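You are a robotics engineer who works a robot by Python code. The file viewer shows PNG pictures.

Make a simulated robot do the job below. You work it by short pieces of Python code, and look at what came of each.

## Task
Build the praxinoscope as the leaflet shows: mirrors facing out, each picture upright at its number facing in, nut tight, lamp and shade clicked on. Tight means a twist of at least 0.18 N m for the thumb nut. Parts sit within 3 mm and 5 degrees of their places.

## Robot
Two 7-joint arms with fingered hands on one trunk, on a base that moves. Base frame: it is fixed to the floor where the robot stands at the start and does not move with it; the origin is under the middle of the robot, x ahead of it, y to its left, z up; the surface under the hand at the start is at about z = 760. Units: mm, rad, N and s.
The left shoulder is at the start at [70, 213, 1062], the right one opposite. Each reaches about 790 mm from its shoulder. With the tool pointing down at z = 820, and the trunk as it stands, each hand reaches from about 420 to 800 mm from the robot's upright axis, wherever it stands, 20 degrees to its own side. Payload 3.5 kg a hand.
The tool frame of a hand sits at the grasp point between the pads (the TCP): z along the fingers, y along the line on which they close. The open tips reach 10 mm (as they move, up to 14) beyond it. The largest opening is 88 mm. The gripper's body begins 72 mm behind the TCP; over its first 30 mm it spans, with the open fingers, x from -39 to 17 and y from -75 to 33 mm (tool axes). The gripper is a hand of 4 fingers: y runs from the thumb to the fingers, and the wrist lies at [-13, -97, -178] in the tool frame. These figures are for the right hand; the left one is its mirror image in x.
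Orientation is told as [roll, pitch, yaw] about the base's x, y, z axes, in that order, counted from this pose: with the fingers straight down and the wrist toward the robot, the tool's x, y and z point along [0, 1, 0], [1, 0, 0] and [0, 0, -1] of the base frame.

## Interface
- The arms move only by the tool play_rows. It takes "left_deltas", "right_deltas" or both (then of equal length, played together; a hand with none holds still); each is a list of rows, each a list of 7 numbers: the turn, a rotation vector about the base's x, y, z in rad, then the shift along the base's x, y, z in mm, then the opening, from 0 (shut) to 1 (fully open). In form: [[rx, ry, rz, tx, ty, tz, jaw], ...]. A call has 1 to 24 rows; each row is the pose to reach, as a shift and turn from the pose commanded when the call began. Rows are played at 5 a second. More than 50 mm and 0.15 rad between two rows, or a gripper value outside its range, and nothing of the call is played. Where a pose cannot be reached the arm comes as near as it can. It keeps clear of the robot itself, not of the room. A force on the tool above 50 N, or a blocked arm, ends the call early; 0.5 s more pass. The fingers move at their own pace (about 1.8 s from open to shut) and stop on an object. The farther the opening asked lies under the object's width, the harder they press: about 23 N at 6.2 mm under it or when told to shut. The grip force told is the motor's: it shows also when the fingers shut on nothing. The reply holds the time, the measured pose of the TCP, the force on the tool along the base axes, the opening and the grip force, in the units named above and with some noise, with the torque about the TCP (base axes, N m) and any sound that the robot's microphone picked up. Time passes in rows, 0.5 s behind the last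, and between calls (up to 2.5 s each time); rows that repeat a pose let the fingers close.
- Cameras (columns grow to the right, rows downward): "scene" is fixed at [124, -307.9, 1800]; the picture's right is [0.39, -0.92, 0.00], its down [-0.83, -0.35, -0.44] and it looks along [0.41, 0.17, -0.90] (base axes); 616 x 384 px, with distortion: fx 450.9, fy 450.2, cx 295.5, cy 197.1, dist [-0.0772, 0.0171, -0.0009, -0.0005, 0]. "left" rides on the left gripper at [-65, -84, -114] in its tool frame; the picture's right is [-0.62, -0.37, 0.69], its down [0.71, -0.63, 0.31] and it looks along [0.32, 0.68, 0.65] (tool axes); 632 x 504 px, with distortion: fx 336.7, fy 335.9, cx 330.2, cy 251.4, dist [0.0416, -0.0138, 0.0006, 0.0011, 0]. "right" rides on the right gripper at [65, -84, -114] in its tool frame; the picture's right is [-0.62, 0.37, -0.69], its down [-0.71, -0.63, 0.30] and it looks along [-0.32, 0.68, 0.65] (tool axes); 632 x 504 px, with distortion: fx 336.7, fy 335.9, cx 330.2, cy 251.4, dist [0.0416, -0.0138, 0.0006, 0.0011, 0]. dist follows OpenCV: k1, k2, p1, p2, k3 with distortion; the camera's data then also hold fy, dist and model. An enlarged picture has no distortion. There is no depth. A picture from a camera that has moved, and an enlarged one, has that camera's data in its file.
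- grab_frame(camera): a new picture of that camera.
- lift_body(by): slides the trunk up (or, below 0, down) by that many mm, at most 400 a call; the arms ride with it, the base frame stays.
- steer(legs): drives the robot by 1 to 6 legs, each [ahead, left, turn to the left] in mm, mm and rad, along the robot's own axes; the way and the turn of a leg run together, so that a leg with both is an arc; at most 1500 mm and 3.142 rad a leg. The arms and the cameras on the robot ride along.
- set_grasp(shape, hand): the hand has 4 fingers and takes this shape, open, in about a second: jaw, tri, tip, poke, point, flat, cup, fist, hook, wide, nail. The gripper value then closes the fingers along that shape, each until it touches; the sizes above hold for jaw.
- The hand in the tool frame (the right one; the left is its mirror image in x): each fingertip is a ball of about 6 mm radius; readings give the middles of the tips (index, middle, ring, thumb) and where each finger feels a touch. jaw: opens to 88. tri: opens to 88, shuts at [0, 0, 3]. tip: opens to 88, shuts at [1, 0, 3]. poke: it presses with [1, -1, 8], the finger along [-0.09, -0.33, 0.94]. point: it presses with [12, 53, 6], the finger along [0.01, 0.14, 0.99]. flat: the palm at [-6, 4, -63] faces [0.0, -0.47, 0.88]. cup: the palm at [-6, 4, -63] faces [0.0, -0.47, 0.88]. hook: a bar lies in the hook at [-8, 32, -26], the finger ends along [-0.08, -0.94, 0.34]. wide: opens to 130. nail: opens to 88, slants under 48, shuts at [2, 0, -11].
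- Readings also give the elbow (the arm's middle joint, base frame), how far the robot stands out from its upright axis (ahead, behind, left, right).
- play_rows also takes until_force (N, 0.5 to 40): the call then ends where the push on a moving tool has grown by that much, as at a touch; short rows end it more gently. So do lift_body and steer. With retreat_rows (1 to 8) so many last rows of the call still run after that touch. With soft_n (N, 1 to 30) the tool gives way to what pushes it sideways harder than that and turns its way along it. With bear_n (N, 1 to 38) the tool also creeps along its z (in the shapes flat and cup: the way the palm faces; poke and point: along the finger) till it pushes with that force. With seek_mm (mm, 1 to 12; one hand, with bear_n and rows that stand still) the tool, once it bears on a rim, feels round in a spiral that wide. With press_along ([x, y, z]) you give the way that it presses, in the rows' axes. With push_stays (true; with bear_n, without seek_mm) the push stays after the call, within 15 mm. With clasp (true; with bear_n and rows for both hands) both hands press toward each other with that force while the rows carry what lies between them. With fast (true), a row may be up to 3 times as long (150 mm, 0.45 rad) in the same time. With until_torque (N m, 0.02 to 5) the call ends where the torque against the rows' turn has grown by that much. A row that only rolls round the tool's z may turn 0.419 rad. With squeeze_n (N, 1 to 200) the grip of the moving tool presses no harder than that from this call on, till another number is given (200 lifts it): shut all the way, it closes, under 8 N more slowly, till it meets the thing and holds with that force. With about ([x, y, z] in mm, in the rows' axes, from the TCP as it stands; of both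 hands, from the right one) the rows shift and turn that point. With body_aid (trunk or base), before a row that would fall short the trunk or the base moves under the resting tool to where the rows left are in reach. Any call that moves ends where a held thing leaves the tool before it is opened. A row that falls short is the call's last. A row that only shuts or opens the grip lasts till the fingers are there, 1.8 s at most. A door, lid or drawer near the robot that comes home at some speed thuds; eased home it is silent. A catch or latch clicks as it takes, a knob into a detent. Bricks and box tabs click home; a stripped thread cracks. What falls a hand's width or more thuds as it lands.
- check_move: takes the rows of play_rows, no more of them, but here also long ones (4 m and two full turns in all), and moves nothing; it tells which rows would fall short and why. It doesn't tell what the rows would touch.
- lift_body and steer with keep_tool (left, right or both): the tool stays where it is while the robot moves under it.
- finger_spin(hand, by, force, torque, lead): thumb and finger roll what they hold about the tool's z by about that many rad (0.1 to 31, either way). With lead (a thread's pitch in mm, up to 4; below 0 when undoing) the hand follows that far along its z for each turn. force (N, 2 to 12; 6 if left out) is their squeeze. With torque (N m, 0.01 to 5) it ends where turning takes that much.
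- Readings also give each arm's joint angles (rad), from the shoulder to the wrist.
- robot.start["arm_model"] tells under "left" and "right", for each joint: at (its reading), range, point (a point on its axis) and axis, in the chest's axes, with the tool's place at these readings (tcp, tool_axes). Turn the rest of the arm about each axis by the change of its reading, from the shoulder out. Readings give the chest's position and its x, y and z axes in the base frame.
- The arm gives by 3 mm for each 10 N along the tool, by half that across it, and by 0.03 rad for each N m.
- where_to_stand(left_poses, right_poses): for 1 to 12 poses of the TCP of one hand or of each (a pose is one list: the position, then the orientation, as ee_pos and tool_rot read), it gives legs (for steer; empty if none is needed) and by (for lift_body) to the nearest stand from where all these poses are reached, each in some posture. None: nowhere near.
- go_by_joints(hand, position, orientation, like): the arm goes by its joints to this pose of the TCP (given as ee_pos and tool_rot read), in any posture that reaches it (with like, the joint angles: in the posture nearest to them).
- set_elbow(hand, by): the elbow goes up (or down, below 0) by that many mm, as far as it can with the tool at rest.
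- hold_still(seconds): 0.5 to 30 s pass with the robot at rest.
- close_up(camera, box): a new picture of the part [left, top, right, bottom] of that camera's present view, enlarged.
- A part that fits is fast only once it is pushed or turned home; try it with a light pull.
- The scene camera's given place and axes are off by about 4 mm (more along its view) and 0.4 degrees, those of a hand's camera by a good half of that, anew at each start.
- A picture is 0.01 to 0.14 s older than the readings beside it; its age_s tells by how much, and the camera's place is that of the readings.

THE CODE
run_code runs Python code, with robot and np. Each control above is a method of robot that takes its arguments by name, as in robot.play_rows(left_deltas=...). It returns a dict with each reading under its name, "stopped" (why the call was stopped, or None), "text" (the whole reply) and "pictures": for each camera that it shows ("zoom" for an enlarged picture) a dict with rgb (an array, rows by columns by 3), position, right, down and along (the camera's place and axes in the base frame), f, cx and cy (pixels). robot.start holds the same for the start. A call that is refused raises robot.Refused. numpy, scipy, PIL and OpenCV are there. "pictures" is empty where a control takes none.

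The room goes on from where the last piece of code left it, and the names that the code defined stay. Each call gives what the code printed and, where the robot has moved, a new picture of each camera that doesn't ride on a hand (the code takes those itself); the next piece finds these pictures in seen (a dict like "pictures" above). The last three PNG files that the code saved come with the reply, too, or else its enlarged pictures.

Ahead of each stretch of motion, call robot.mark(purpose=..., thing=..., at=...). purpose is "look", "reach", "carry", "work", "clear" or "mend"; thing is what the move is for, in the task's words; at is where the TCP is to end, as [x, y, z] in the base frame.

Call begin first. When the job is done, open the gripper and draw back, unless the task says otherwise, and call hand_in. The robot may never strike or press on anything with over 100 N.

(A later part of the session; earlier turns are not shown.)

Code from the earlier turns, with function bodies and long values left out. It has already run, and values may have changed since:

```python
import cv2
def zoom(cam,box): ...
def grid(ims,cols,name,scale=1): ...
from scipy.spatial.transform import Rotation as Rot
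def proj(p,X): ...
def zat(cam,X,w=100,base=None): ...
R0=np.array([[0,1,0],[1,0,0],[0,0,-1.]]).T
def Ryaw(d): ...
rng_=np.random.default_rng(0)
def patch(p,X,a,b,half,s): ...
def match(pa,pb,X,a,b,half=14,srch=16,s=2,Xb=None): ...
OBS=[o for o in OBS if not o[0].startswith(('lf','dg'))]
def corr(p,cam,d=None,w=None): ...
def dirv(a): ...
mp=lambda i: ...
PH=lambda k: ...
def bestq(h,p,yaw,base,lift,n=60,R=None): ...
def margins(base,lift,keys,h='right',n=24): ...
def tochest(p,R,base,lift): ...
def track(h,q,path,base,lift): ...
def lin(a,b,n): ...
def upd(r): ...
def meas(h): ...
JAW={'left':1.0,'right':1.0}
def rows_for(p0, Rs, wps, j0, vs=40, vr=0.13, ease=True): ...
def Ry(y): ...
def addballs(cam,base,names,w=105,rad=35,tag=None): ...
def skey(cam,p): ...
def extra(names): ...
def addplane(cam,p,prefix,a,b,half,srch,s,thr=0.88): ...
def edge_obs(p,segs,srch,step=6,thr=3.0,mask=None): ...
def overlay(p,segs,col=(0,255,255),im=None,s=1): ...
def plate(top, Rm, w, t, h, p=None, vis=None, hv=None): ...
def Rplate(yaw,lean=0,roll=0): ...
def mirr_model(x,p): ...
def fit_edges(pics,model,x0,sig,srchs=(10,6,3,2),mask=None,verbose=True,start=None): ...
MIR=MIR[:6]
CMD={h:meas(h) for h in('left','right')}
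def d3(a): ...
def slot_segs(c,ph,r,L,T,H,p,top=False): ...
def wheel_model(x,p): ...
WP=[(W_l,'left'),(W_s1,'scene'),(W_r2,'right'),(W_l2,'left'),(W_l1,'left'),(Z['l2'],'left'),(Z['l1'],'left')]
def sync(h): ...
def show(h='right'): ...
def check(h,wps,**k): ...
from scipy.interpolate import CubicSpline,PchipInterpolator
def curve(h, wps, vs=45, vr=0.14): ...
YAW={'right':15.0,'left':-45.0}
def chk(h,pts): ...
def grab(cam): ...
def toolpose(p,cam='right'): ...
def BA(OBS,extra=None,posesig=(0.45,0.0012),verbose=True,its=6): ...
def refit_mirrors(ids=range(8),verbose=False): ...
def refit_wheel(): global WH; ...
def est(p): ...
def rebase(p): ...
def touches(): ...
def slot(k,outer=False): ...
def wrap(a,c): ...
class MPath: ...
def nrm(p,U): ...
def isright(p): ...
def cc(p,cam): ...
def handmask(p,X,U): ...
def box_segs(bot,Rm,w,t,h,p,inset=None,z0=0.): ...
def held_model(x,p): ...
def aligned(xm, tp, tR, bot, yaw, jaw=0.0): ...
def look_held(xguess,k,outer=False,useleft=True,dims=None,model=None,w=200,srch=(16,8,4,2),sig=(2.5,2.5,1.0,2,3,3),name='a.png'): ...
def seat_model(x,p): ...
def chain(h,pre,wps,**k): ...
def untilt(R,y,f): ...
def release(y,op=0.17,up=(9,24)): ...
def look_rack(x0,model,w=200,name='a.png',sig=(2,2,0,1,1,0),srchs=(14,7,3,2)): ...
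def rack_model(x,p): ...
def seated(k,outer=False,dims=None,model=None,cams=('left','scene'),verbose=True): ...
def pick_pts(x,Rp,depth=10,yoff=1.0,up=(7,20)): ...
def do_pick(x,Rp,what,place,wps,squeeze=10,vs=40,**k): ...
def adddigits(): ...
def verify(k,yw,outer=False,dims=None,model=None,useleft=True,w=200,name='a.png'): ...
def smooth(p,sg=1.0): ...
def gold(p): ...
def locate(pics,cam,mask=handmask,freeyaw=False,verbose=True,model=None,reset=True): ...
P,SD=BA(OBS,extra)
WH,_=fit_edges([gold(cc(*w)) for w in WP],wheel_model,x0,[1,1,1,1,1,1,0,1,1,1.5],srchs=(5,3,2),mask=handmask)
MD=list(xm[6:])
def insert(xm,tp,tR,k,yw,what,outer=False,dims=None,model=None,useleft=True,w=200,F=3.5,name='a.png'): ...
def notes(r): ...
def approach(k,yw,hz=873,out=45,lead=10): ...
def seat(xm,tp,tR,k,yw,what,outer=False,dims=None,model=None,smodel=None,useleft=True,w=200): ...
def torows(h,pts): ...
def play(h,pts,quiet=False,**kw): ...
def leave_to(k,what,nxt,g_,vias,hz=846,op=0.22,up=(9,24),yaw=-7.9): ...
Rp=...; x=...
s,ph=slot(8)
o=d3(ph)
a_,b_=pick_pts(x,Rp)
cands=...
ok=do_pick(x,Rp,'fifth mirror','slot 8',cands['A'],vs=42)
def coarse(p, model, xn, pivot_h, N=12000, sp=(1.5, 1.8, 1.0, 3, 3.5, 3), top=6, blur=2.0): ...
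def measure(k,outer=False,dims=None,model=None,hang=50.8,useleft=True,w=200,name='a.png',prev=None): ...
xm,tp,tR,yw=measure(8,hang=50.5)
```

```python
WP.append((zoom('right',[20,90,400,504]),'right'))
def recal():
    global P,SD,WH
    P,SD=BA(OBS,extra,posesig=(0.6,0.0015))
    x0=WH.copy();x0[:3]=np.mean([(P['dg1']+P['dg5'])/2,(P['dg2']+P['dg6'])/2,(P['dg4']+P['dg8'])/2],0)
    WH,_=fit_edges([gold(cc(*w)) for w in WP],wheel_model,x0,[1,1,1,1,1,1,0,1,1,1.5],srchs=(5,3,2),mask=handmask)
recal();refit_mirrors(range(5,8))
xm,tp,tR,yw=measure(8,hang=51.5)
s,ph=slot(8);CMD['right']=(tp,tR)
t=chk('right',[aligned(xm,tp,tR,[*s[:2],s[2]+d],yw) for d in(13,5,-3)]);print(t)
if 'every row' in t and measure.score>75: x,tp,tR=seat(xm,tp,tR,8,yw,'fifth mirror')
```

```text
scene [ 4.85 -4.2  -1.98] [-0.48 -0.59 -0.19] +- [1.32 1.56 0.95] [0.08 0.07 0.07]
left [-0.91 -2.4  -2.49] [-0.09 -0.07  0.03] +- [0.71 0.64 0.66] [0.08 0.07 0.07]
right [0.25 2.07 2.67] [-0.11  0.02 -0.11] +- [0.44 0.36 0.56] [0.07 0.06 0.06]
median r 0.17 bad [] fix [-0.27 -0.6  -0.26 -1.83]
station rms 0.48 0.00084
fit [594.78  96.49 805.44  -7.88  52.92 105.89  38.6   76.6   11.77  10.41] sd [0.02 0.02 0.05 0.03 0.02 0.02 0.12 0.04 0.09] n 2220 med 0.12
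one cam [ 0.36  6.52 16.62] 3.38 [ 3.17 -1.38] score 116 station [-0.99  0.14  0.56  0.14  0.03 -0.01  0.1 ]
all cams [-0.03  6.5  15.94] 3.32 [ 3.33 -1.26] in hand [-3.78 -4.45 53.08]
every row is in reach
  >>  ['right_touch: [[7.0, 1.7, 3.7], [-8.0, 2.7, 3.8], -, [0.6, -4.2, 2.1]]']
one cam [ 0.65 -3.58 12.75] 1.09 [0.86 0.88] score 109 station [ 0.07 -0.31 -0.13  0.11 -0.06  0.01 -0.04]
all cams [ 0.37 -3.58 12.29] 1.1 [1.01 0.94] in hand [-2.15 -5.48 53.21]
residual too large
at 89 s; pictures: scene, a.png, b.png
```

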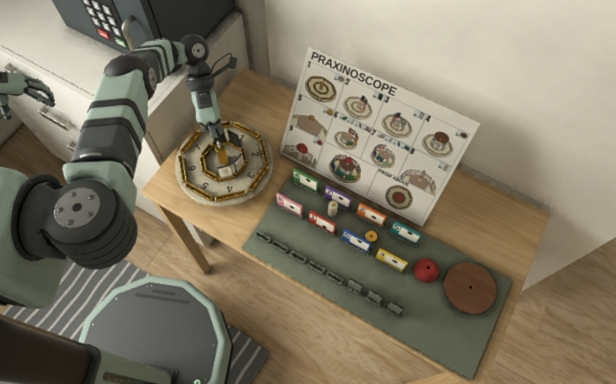

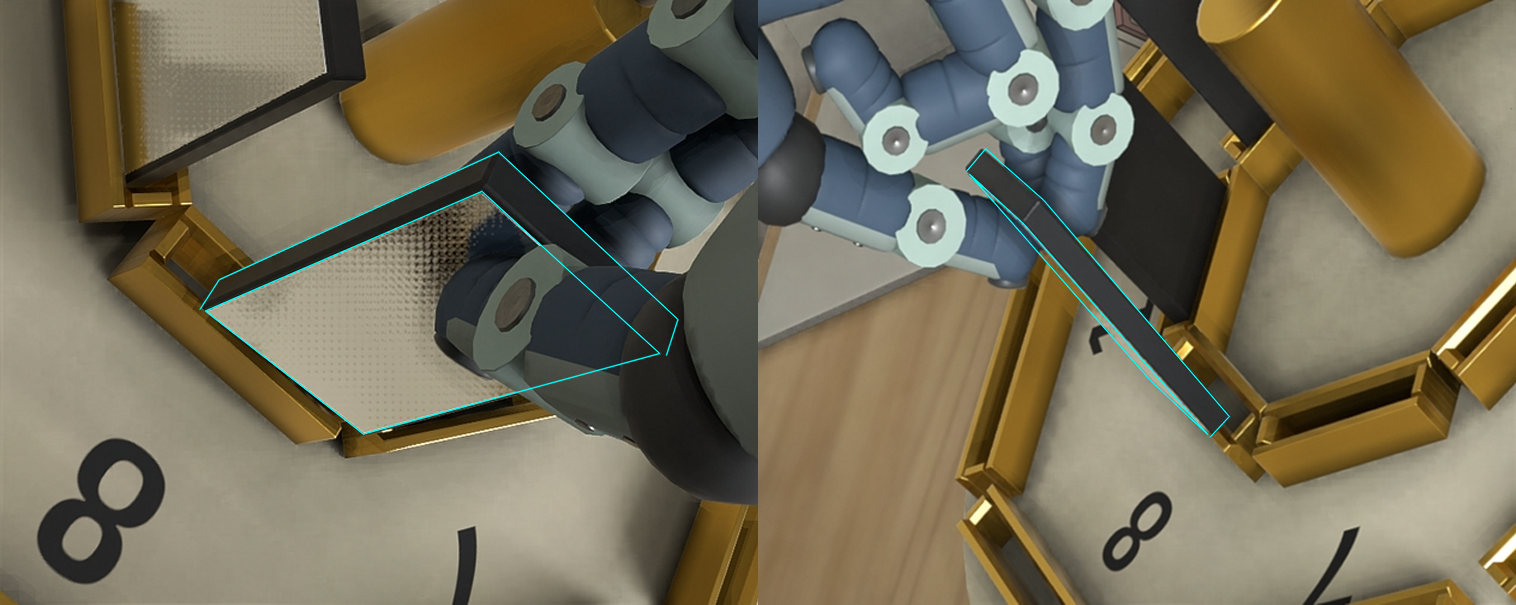

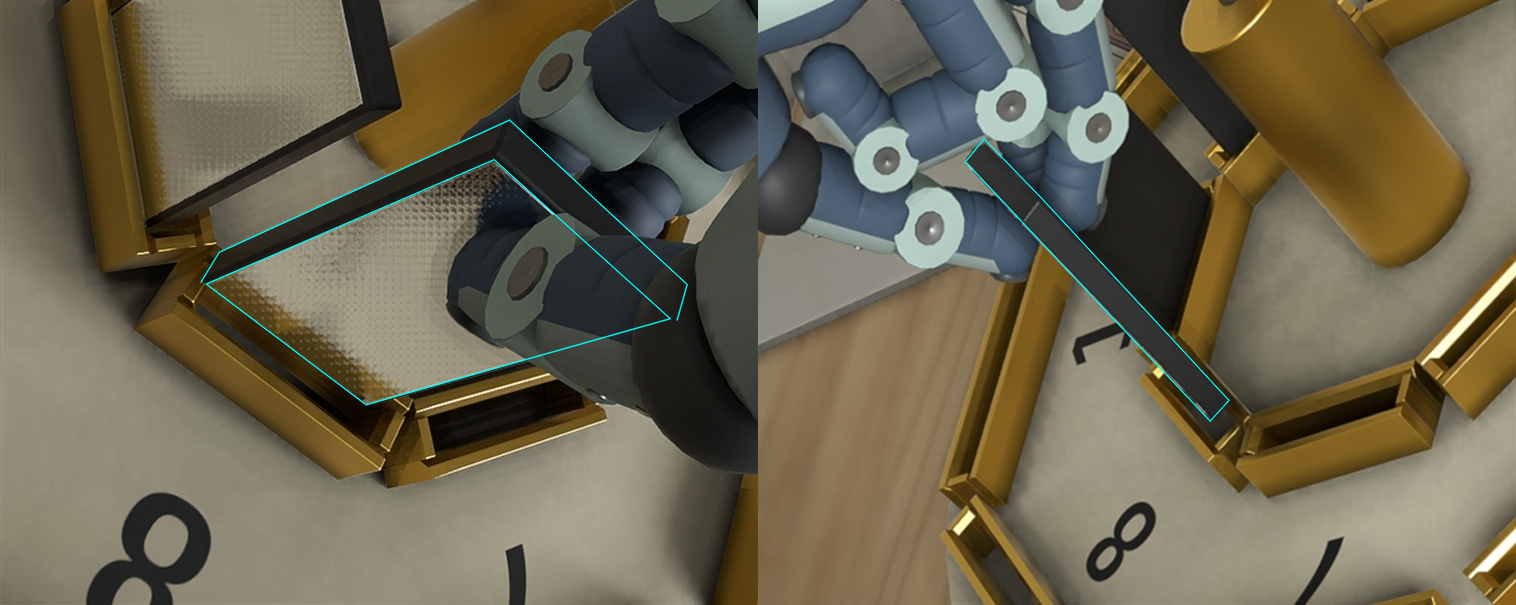

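```python
def seat(xm,tp,tR,k,yw,what,outer=False,dims=None,model=None,smodel=None,useleft=True,w=200,gain=1.0):
    s,ph=slot(k,outer);h0=xm[2]-s[2];hang=(tR.T@(xm[:3]-tp))[2]
    CMD['right']=(tp*gain+CMD['right'][0]*(1-gain),tR)
    robot.mark(purpose='carry',thing=what+f' into slot {k}',at=list(map(float,aligned(xm,tp,tR,s,yw)[0])))
    h1=12.8 if h0>13.5 else max(h0-.2,11.8)
    pts=[aligned(xm,tp,tR,[*s[:2],s[2]+d],yw) for d in(((h0+h1)/2,h1) if h0>13.5 else (h1,))]
    r=play('right',pts,quiet=True)
    if r['stopped']: return None
    xm,tp,tR,yw=measure(k,outer,dims,model,hang=hang,useleft=useleft,w=w,name='b.png');print('tool error',tp-pts[-1][0])
    if np.linalg.norm(xm[:2]-s[:2])>1.9 or abs(xm[3]-yw)>2 or measure.score<70: print('residual too large');return xm,tp,tR
    return insert(xm,tp,tR,k,yw,what,outer,dims,smodel,useleft,w)
x,tp,tR=seat(x,tp,tR,8,yw,'fifth mirror')
```

```text
>>  ['right_touch: [[7.0, 1.4, 3.7], [-7.3, 2.0, 2.8], -, [0.3, -3.6, 1.4]]']
one cam [ 0.17 -0.32 12.28] 0.29 [0.04 0.17] score 111 station [-1.06  0.65  0.29  0.18  0.04 -0.04  0.07]
all cams [ 0.03 -0.31 12.05] 0.26 [0.15 0.2 ] in hand [-2.39 -5.51 53.06]
tool error [ 0.03 -0.43 -0.19]
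  >> stopped in row 10 (right hand): the force on the tool changed by as much as was asked ['right_touch: [[6.3, 1.2, 3.8], [-8.3, 2.0, 3.1], -, [0.0, -2.5, 1.8]]']
right t 92.4 pos [638.2, 128.3, 858.0] rot [   0.4    -4.53 -147.25] F [0.4, -0.2, 0.8] T [0.01, 0.0, 0.02] w 0.5 gf 10.0 q [1.443, -0.188, -0.143, 0.576, 0.885, -1.592, 2.103]
foot by hand height 0.31 fit [-0.2   0.28  0.2 ] -0.3334943628018152 [-0.42 -0.2 ] wheel yaw -0.0
at 92 s; pictures: scene, b.png, a.png
```

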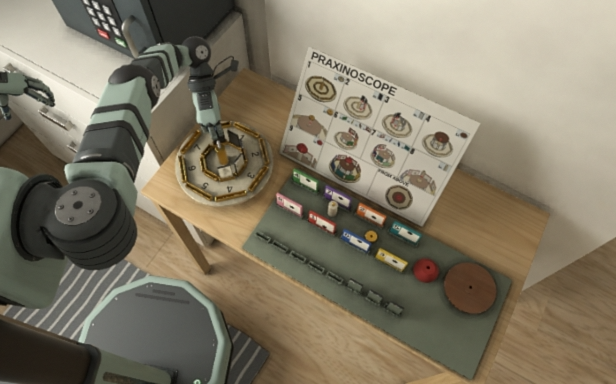

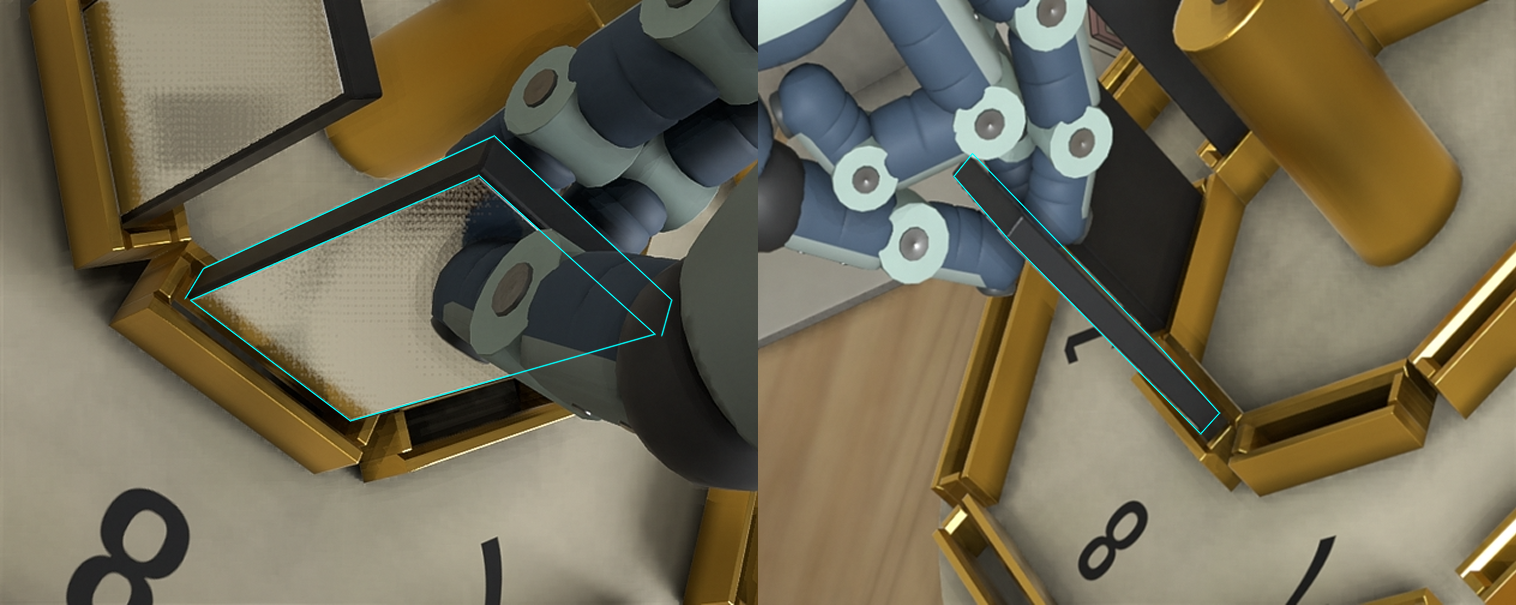

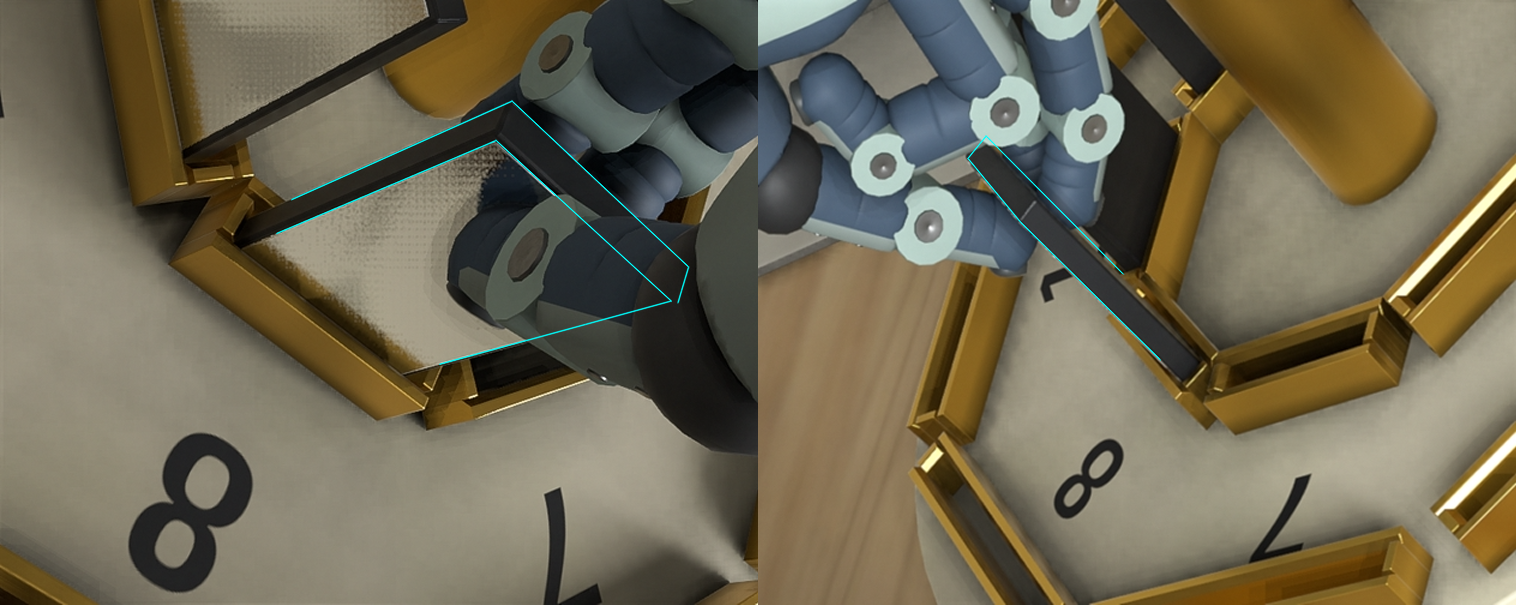

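```python
def curve(h,wps,vs=45,vr=0.14,tail=(0.7,0.35,0.1),head=(0.65,)):
    p0,Rs=CMD[h];y0=YAW[h]
    A=np.array([[*p0,y0,JAW[h]]]+[[*w[0],w[1],w[2]] for w in wps],float)
    dl=np.maximum(np.linalg.norm(np.diff(A[:,:3],axis=0),axis=1)/vs,np.abs(np.radians(np.diff(A[:,3])))/vr);t=np.r_[0,np.cumsum(np.maximum(dl,1e-3))]
    tt=np.linspace(0,t[-1],400);B=PchipInterpolator(t,A)(tt)
    s=np.r_[0,np.cumsum(np.maximum(np.linalg.norm(np.diff(B[:,:3],axis=0),axis=1)/vs,np.abs(np.radians(np.diff(B[:,3])))/vr)+1e-9)]
    v=np.r_[head,np.ones(max(0,int(np.ceil(s[-1]-sum(tail)-sum(head))))),tail]
    ss=np.cumsum(v)/v.sum()*s[-1]
    Q=np.array([np.interp(ss,s,B[:,i]) for i in range(5)]).T
    return [(q[:3],Ry(q[3]),float(np.clip(q[4],0,1)),q[3]) for q in Q]
g_=MIR[5][:3];YAW['right']=-147
ok=leave_to(8,'mirror','sixth mirror',g_,[([600,160,893],-120),([530,130,890],-82),([500,30,886],-50),([480,-110,880],-25),([432,-295,864],-10)],up=(9,25))
if ok:
    x,a,Rp=look_rack([*g_,-7.9,0,0,*MD],rack_model);print(g_,est(Rp)[0]-CMD['right'][0])
    grid([overlay(a,rack_model(x,a))]+seated(8,cams=('left','scene')),3,'a.png')
```

```text
25 right t 100.2 pos [422.5, -323.6, 845.6] rot [-0.11 -0.23 -8.31] F [-0.2, 0.3, -0.8] T [-0.03, 0.02, 0.02] w 19.1 gf 0.1 q [2.238, 1.264, -1.176, 1.607, -1.054, 0.234, -0.96]
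fit [ 419.97 -324.04  830.27   -8.03    0.01    0.     31.25    5.18   60.83    0.57] sd [0.08 0.1  0.32 0.3 ] n 77 med 0.07
[ 420.44 -324.65  830.27] [-0.05  0.87 -0.71]
slot 8 off [-0.45 -0.06  0.58] yaw,lean,roll -0.9588453600512707 [-0.11  0.11] sd [0.25 0.3  0.2  0.18 0.22 0.48]
at 100 s; pictures: scene, a.png
```

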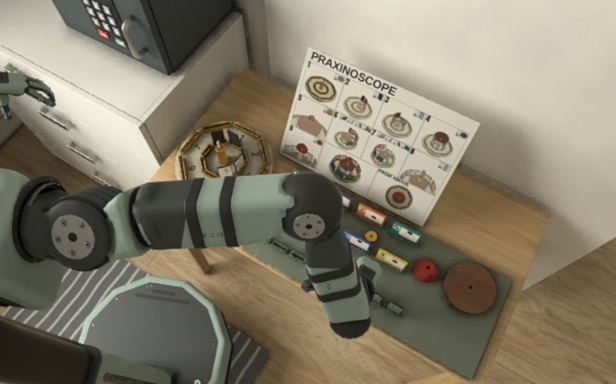

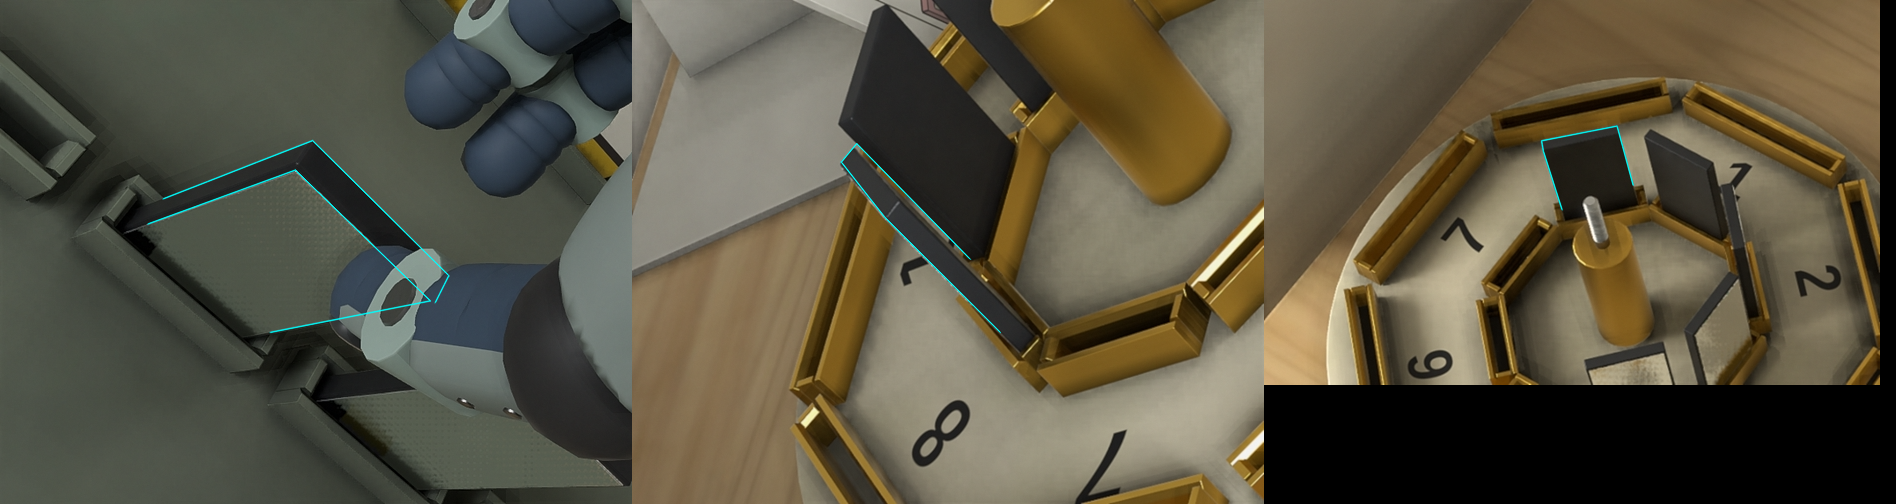

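```python
s,ph=slot(7);yw=wrap(ph+180,-100);o=d3(ph)
wps=[([450,-270,880],-10,0),([497,-70,885],-33,0),([497,70,884],-60,0),([545,160,885],-88,0),([*(s+o*20)[:2],879],yw,0),([*(s-o*2.5)[:2],874],yw,0)]
ok=do_pick(x,Rp,'sixth mirror','slot 7',wps,vs=44)
if ok:
    xm,tp,tR,yw=measure(7,hang=51);print('tool error',tp-CMD['right'][0])
    if measure.score>75 and np.linalg.norm(xm[:2]-s[:2])<7: x,tp,tR=seat(xm,tp,tR,7,yw,'sixth mirror',gain=0.6)
```

```text
>>  ['right_touch: [[7.0, 0.2, 4.1], [-9.0, 0.5, 2.8], -, [-0.7, -4.2, 2.1]]']
  >>  ['right_touch: [[7.4, 1.0, 3.5], [-7.4, 1.1, 3.3], -, [0.6, -3.7, 1.8]]']
right t 107.7 pos [602.4, 146.1, 874.2] rot [ -0.06  -0.11 -97.63] F [-0.4, -0.9, -0.1] T [0.0, 0.02, -0.03] w 0.2 gf 10.1 q [1.826, -0.159, 0.372, 1.419, 1.047, -0.611, 1.726]
one cam [ 0.3   1.96 18.73] 2.82 [ 3.96 -0.37] score 107 station [ 0.84 -0.15  0.61  0.04  0.03  0.03  0.02]
all cams [-0.04  1.74 18.2 ] 2.73 [ 4.15 -0.48] in hand [-0.15 -5.46 50.92]
tool error [-0.39 -1.21  0.55]
  >>  ['right_touch: [[6.3, 1.0, 2.9], [-6.2, 0.9, 2.9], -, [1.1, -3.6, 2.2]]']
one cam [ 0.08 -0.57 13.1 ] -1.28 [-0.38  0.08] score 100 station [-0.98  0.24  0.29  0.05  0.06 -0.04 -0.  ]
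all cams [-0.15 -0.72 12.74] -1.37 [-0.29 -0.01] in hand [-0.22 -5.48 51.18]
tool error [-0.15 -0.43  0.21]
  >> stopped in row 10 (right hand): the force on the tool changed by as much as was asked ['right_touch: [[6.8, 0.4, 3.3], [-6.8, 1.8, 3.0], -, [0.9, -4.7, 2.8]]']
right t 111.0 pos [602.2, 148.8, 857.1] rot [  0.92  -3.9  -99.01] F [-0.8, -0.2, 1.7] T [0.01, 0.0, -0.02] w 0.2 gf 9.7 q [1.724, -0.241, 0.307, 1.278, 1.089, -0.681, 1.716]
foot by hand height -0.2 fit [0.53 0.48 0.5 ] 0.1502334358173556 [ 0.27 -0.12] wheel yaw -0.11
at 111 s; pictures: scene, b.png, a.png
```

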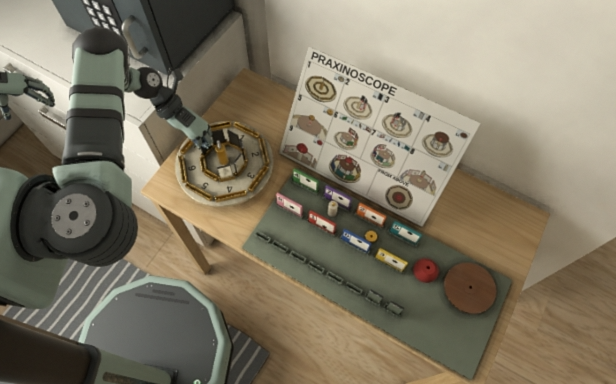

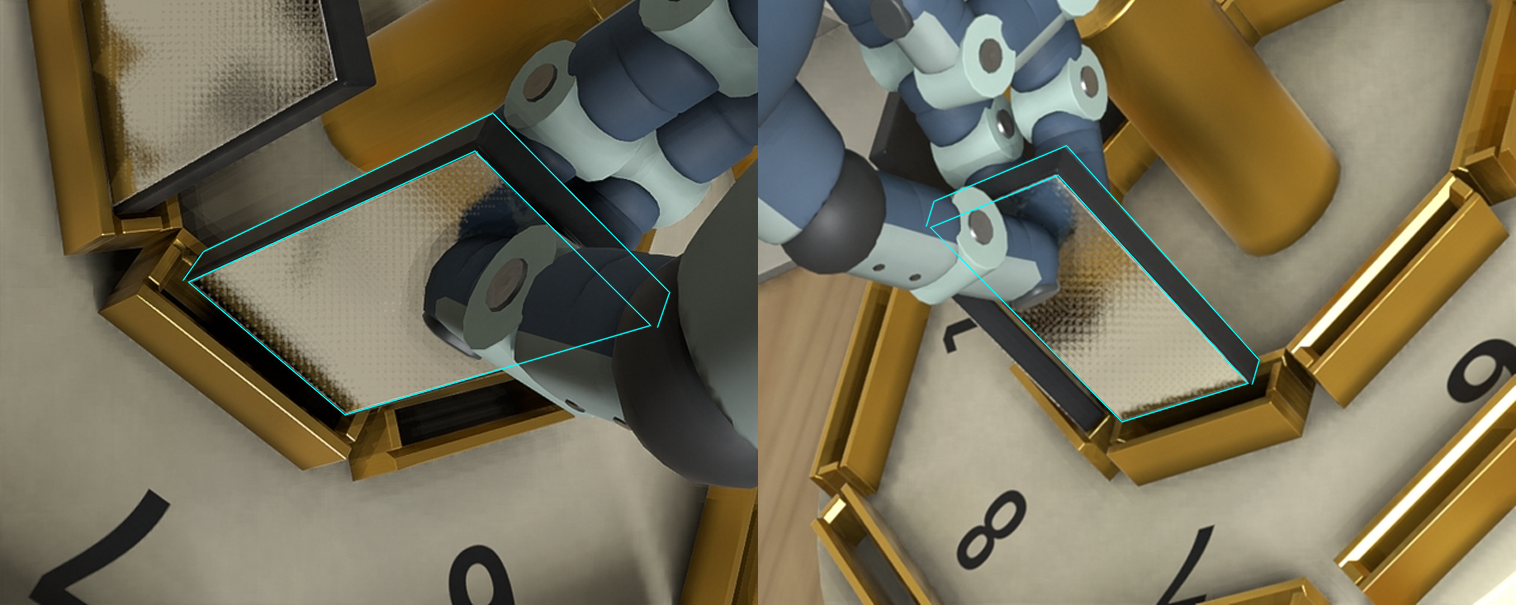

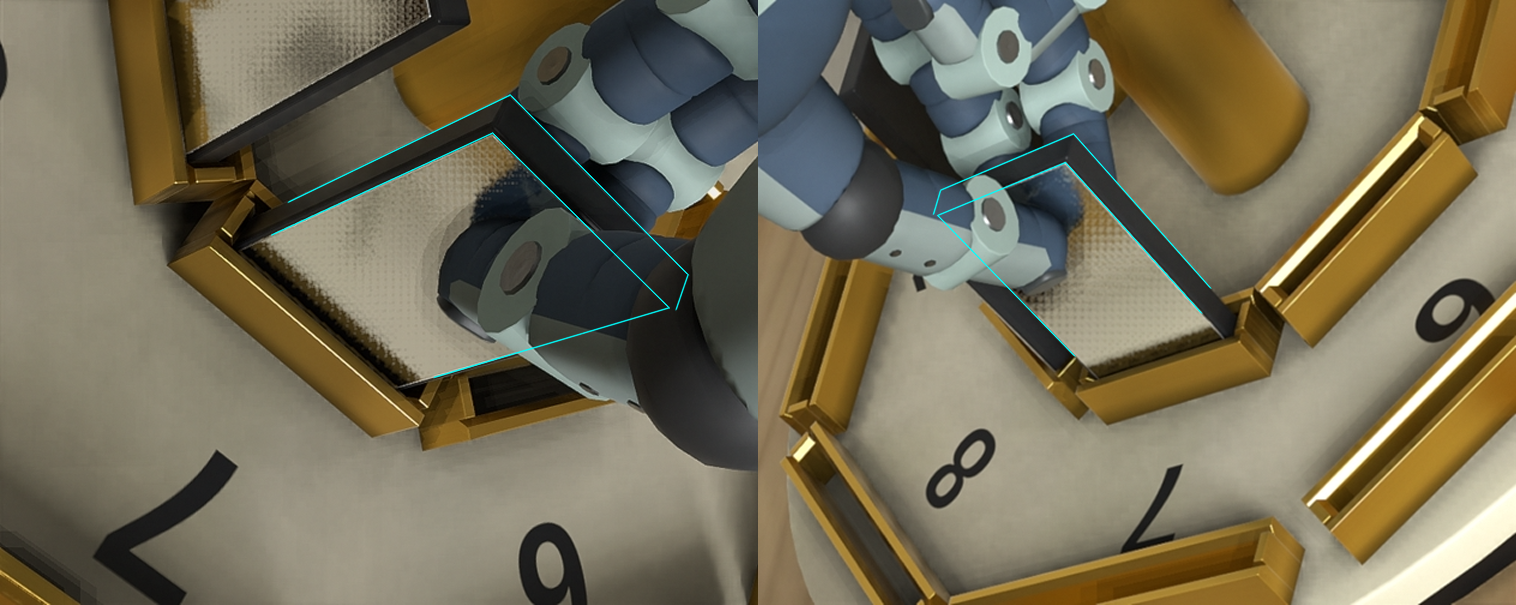

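```python
g_=MIR[6][:3];YAW['right']=-99
ok=leave_to(7,'mirror','seventh mirror',g_,[([560,145,892],-85),([505,60,888],-55),([478,-120,880],-25),([425,-342,864],-10)],up=(9,25))
if ok:
    x,a,Rp=look_rack([*g_,-7.9,0,0,*MD],rack_model);print(g_,est(Rp)[0]-CMD['right'][0])
    grid([overlay(a,rack_model(x,a))]+seated(7,cams=('left','scene')),3,'c.png')
    s,ph=slot(6);yw=wrap(ph+180,-50);o=d3(ph)
    wps=[([445,-315,880],-10,0),([497,-80,885],-28,0),([500,70,884],-48,0),([528,145,883],yw,0),([*(s+o*12)[:2],878],yw,0),([*(s-o*3)[:2],873],yw,0)]
    if np.linalg.norm(x[:2]-g_[:2])<3:
        ok=do_pick(x,Rp,'seventh mirror','slot 6',wps,vs=44)
        if ok: xm,tp,tR,yw=measure(6,hang=51);print('tool error',tp-CMD['right'][0])
```

```text
21 right t 118.3 pos [415.9, -372.2, 845.7] rot [-0.17 -0.17 -8.14] F [-0.4, 1.0, 0.0] T [-0.04, -0.02, 0.0] w 20.3 gf 0.1 q [2.222, 1.353, -1.206, 1.36, -1.079, 0.129, -0.829]
fit [ 414.23 -373.23  829.15   -7.84    0.07    0.     31.25    5.18   60.83    0.57] sd [0.08 0.1  0.33 0.31] n 75 med 0.09
[ 414.21 -373.31  829.15] [ 0.89  1.9  -0.8 ]
slot 7 off [0.56 0.43 0.51] yaw,lean,roll 0.29481090732974735 [ 0.27 -0.21] sd [0.24 0.3  0.14 0.24 0.34 0.35]
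  >>  ['right_touch: [[8.5, 0.2, 4.3], [-7.0, 0.9, 3.1], -, [0.4, -3.1, 2.8]]']
  >>  ['right_touch: [[8.2, 2.0, 3.1], [-5.7, 1.1, 4.3], -, [1.5, -3.3, 1.8]]']
right t 125.2 pos [565.8, 136.1, 873.8] rot [ -0.29  -0.11 -52.54] F [-0.3, 0.7, -0.3] T [-0.01, 0.0, 0.03] w 0.0 gf 9.5 q [1.934, -0.127, 0.433, 1.958, 1.002, 0.068, 1.48]
one cam [ 2.53  1.45 19.17] -3.01 [1.82 2.87] score 100 station [-1.22 -0.57  0.73 -0.04  0.08 -0.05 -0.19]
all cams [ 2.51  1.02 18.49] -3.23 [2.02 2.86] in hand [ 3.5  -2.72 50.24]
tool error [-0.3  -0.81  1.18]
at 125 s; pictures: scene, c.png, a.png
```

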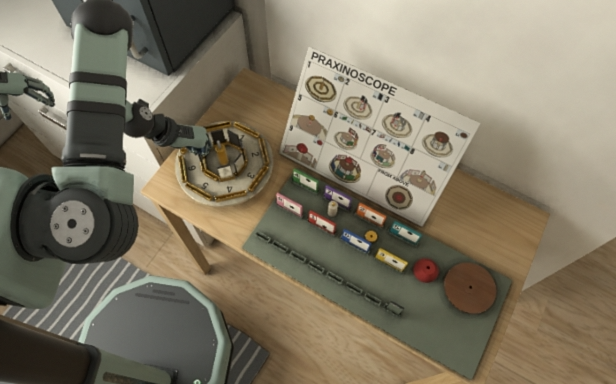

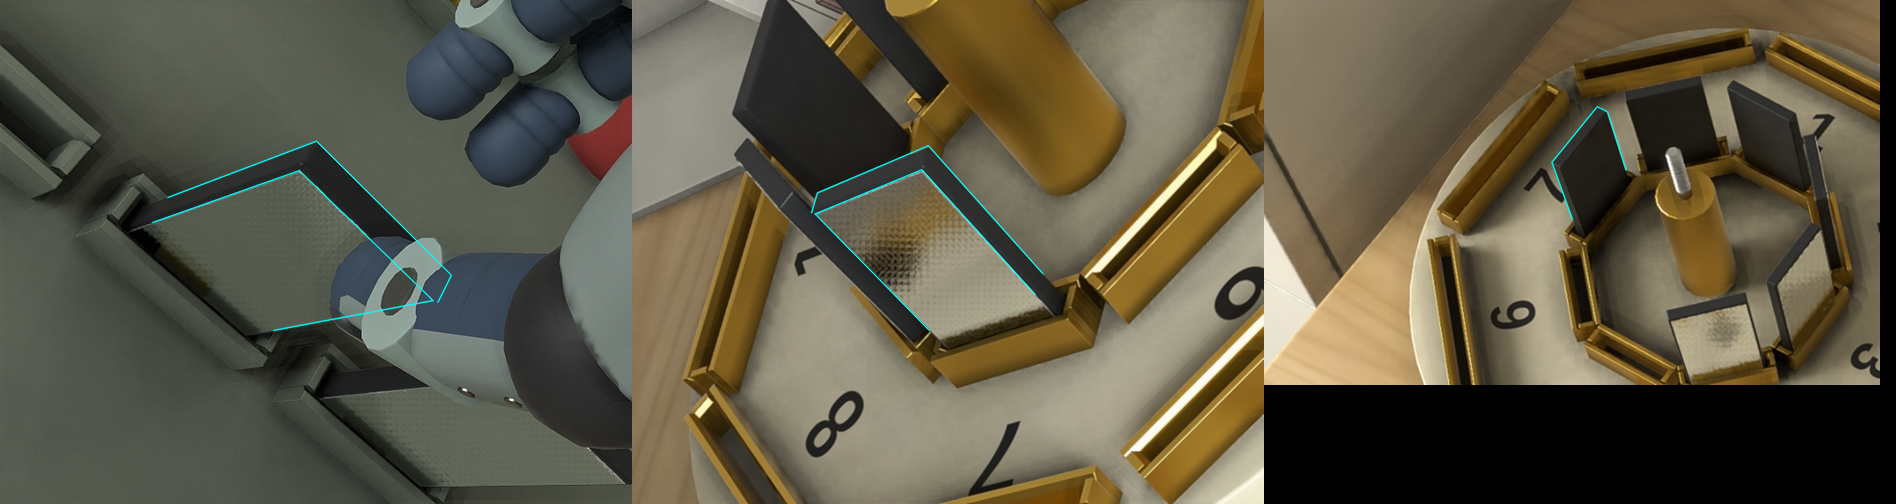

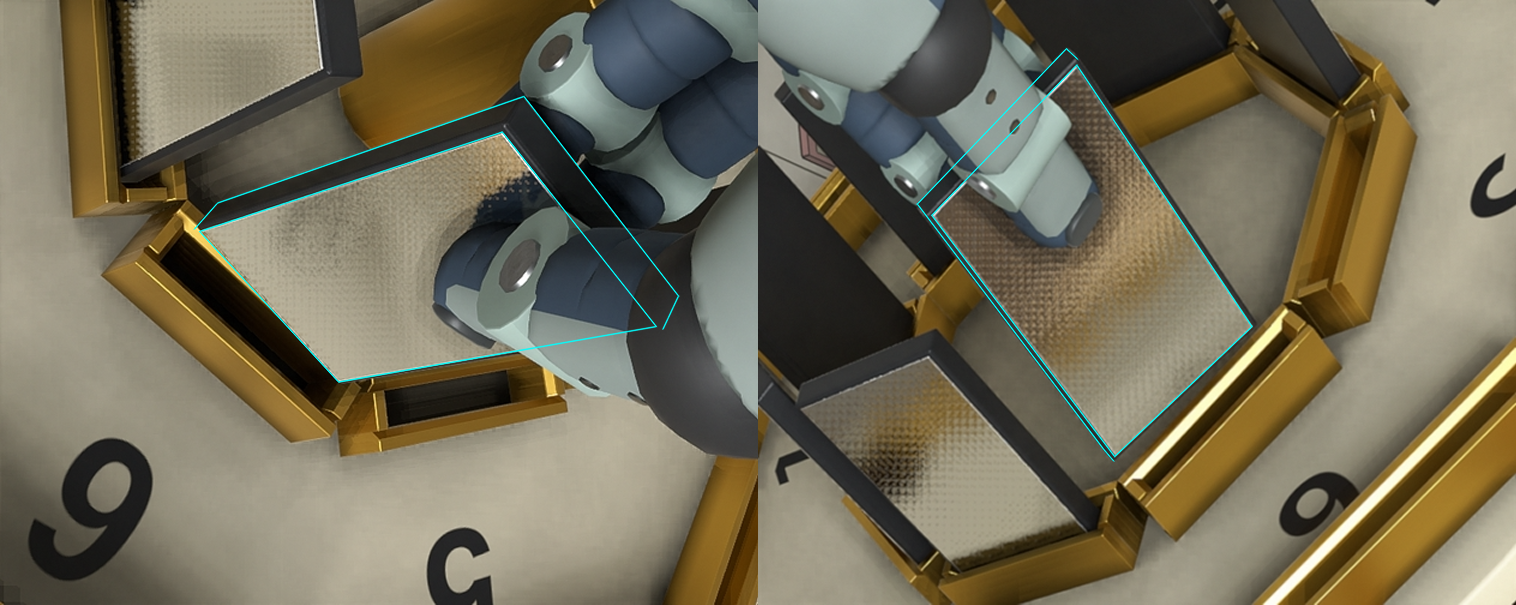

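```python
x,tp,tR=seat(xm,tp,tR,6,yw,'seventh mirror',gain=0.8)
```

```text
>>  ['right_touch: [[6.6, 2.6, 2.6], [-6.8, 0.7, 4.4], -, [-0.3, -3.2, 3.4]]']
one cam [-0.3  -2.49 13.23] -4.85 [-1.27 -1.23] score 85 station [-1.35 -0.24  0.48 -0.04  0.04 -0.06 -0.16]
all cams [-0.33 -2.84 12.81] -5.07 [-1.19 -1.25] in hand [ 1.94 -1.81 49.94]
tool error [ 0.13 -1.2  -0.41]
residual too large
at 126 s; pictures: scene, b.png
```

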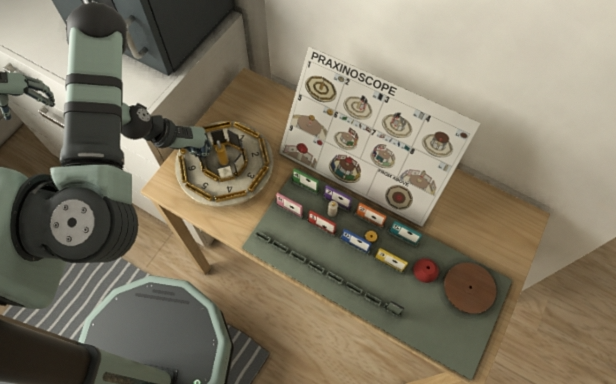

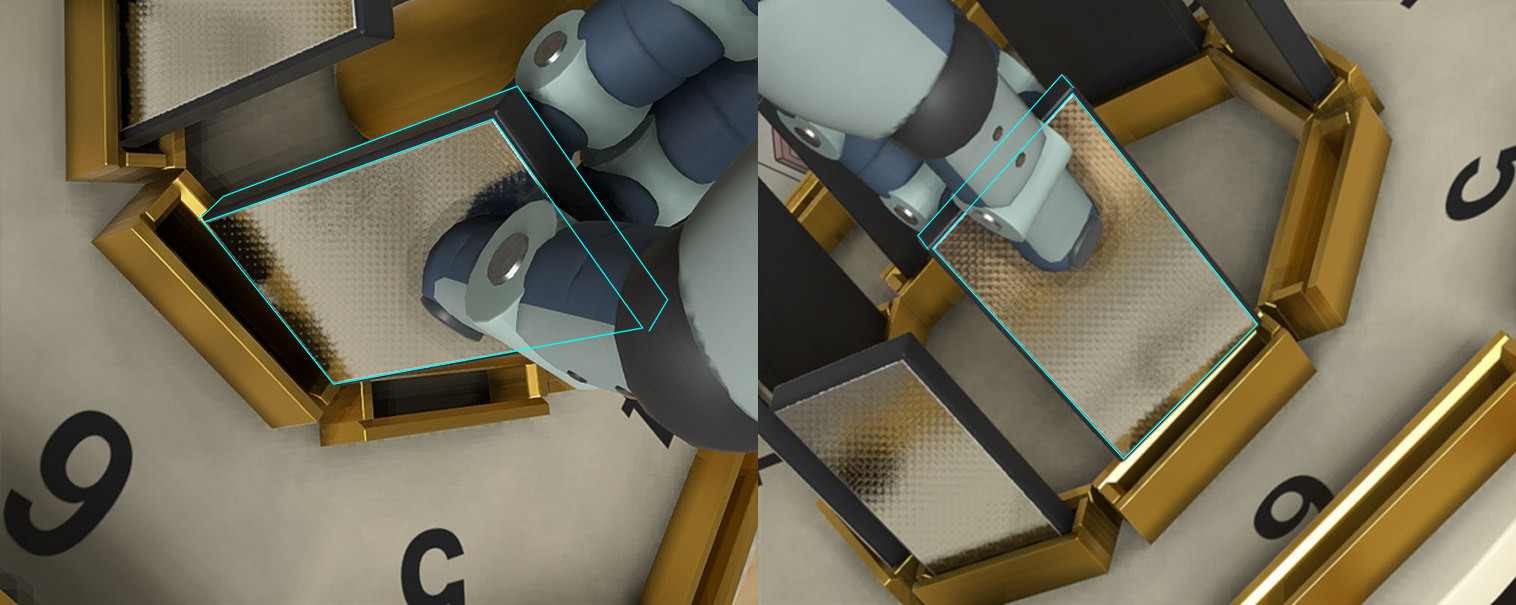

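```python
x,tp,tR=seat(x,tp,tR,6,yw,'seventh mirror')
```

```text
>>  ['right_touch: [[6.5, 2.7, 3.0], [-7.4, 1.4, 4.5], -, [-0.3, -2.8, 3.7]]']
one cam [-1.64  2.5  12.47] 0.88 [2.14 0.87] score 85 station [-0.46  0.13  0.22 -0.06  0.08 -0.02 -0.01]
all cams [-1.7   2.39 12.39] 0.66 [2.17 0.76] in hand [ 3.2  -3.3  50.41]
tool error [-1.23  0.53  0.31]
residual too large
at 127 s; pictures: scene, b.png
```

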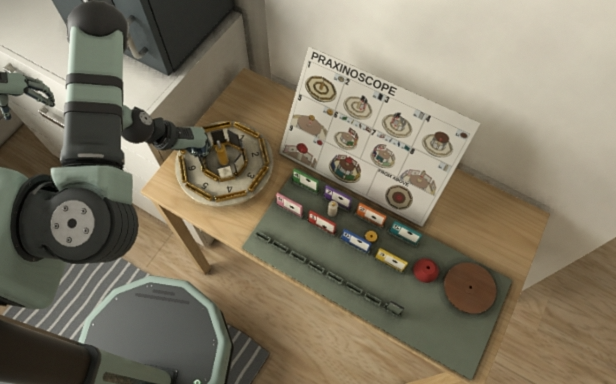

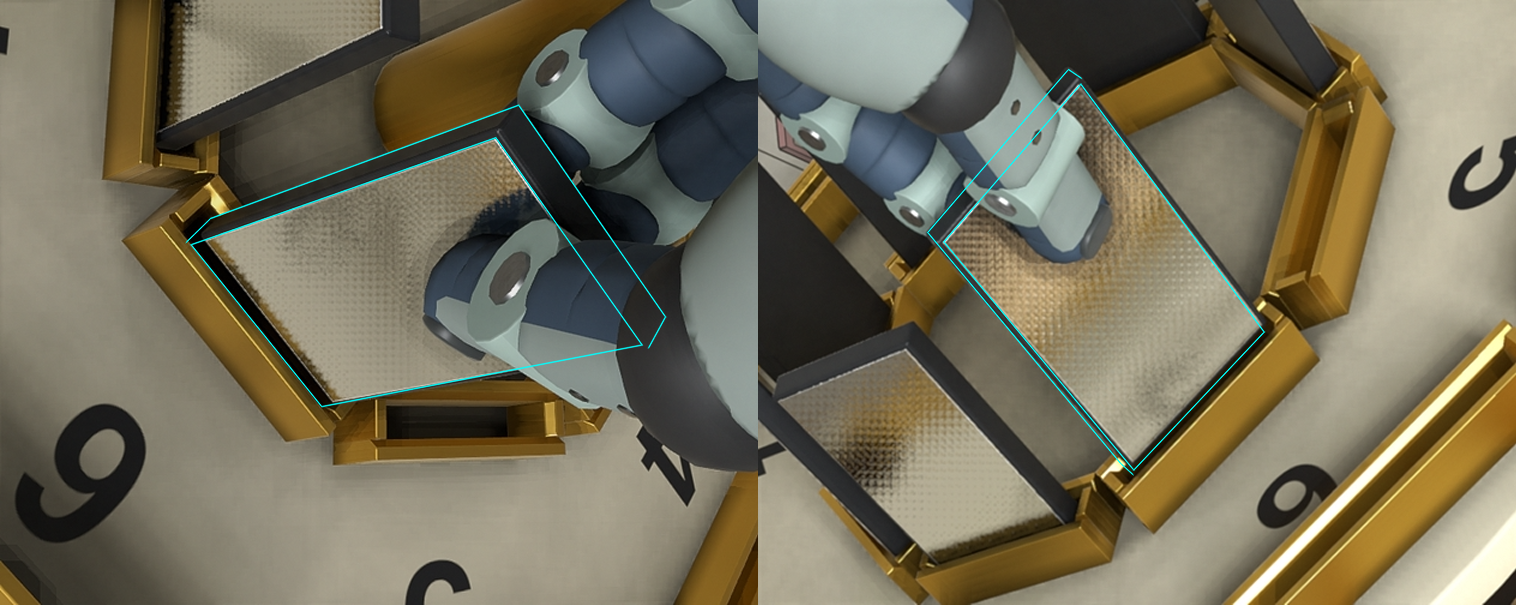

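```python
xm=x.copy()
zr=zat('right',xm[:3]+[0,0,3],105);zl=zat('left',xm[:3]+[0,0,20],105)
a,b=cc(zr,'right'),cc(zl,'left')
grid([cv2.resize(a['rgb'],None,fx=1.4,fy=1.4),cv2.resize(b['rgb'],None,fx=1.4,fy=1.4),overlay(a,held_model(xm,a),s=1.4),overlay(b,held_model(xm,b),s=1.4)],2,'a.png')
```

```text
at 127 s; pictures: a.png
```

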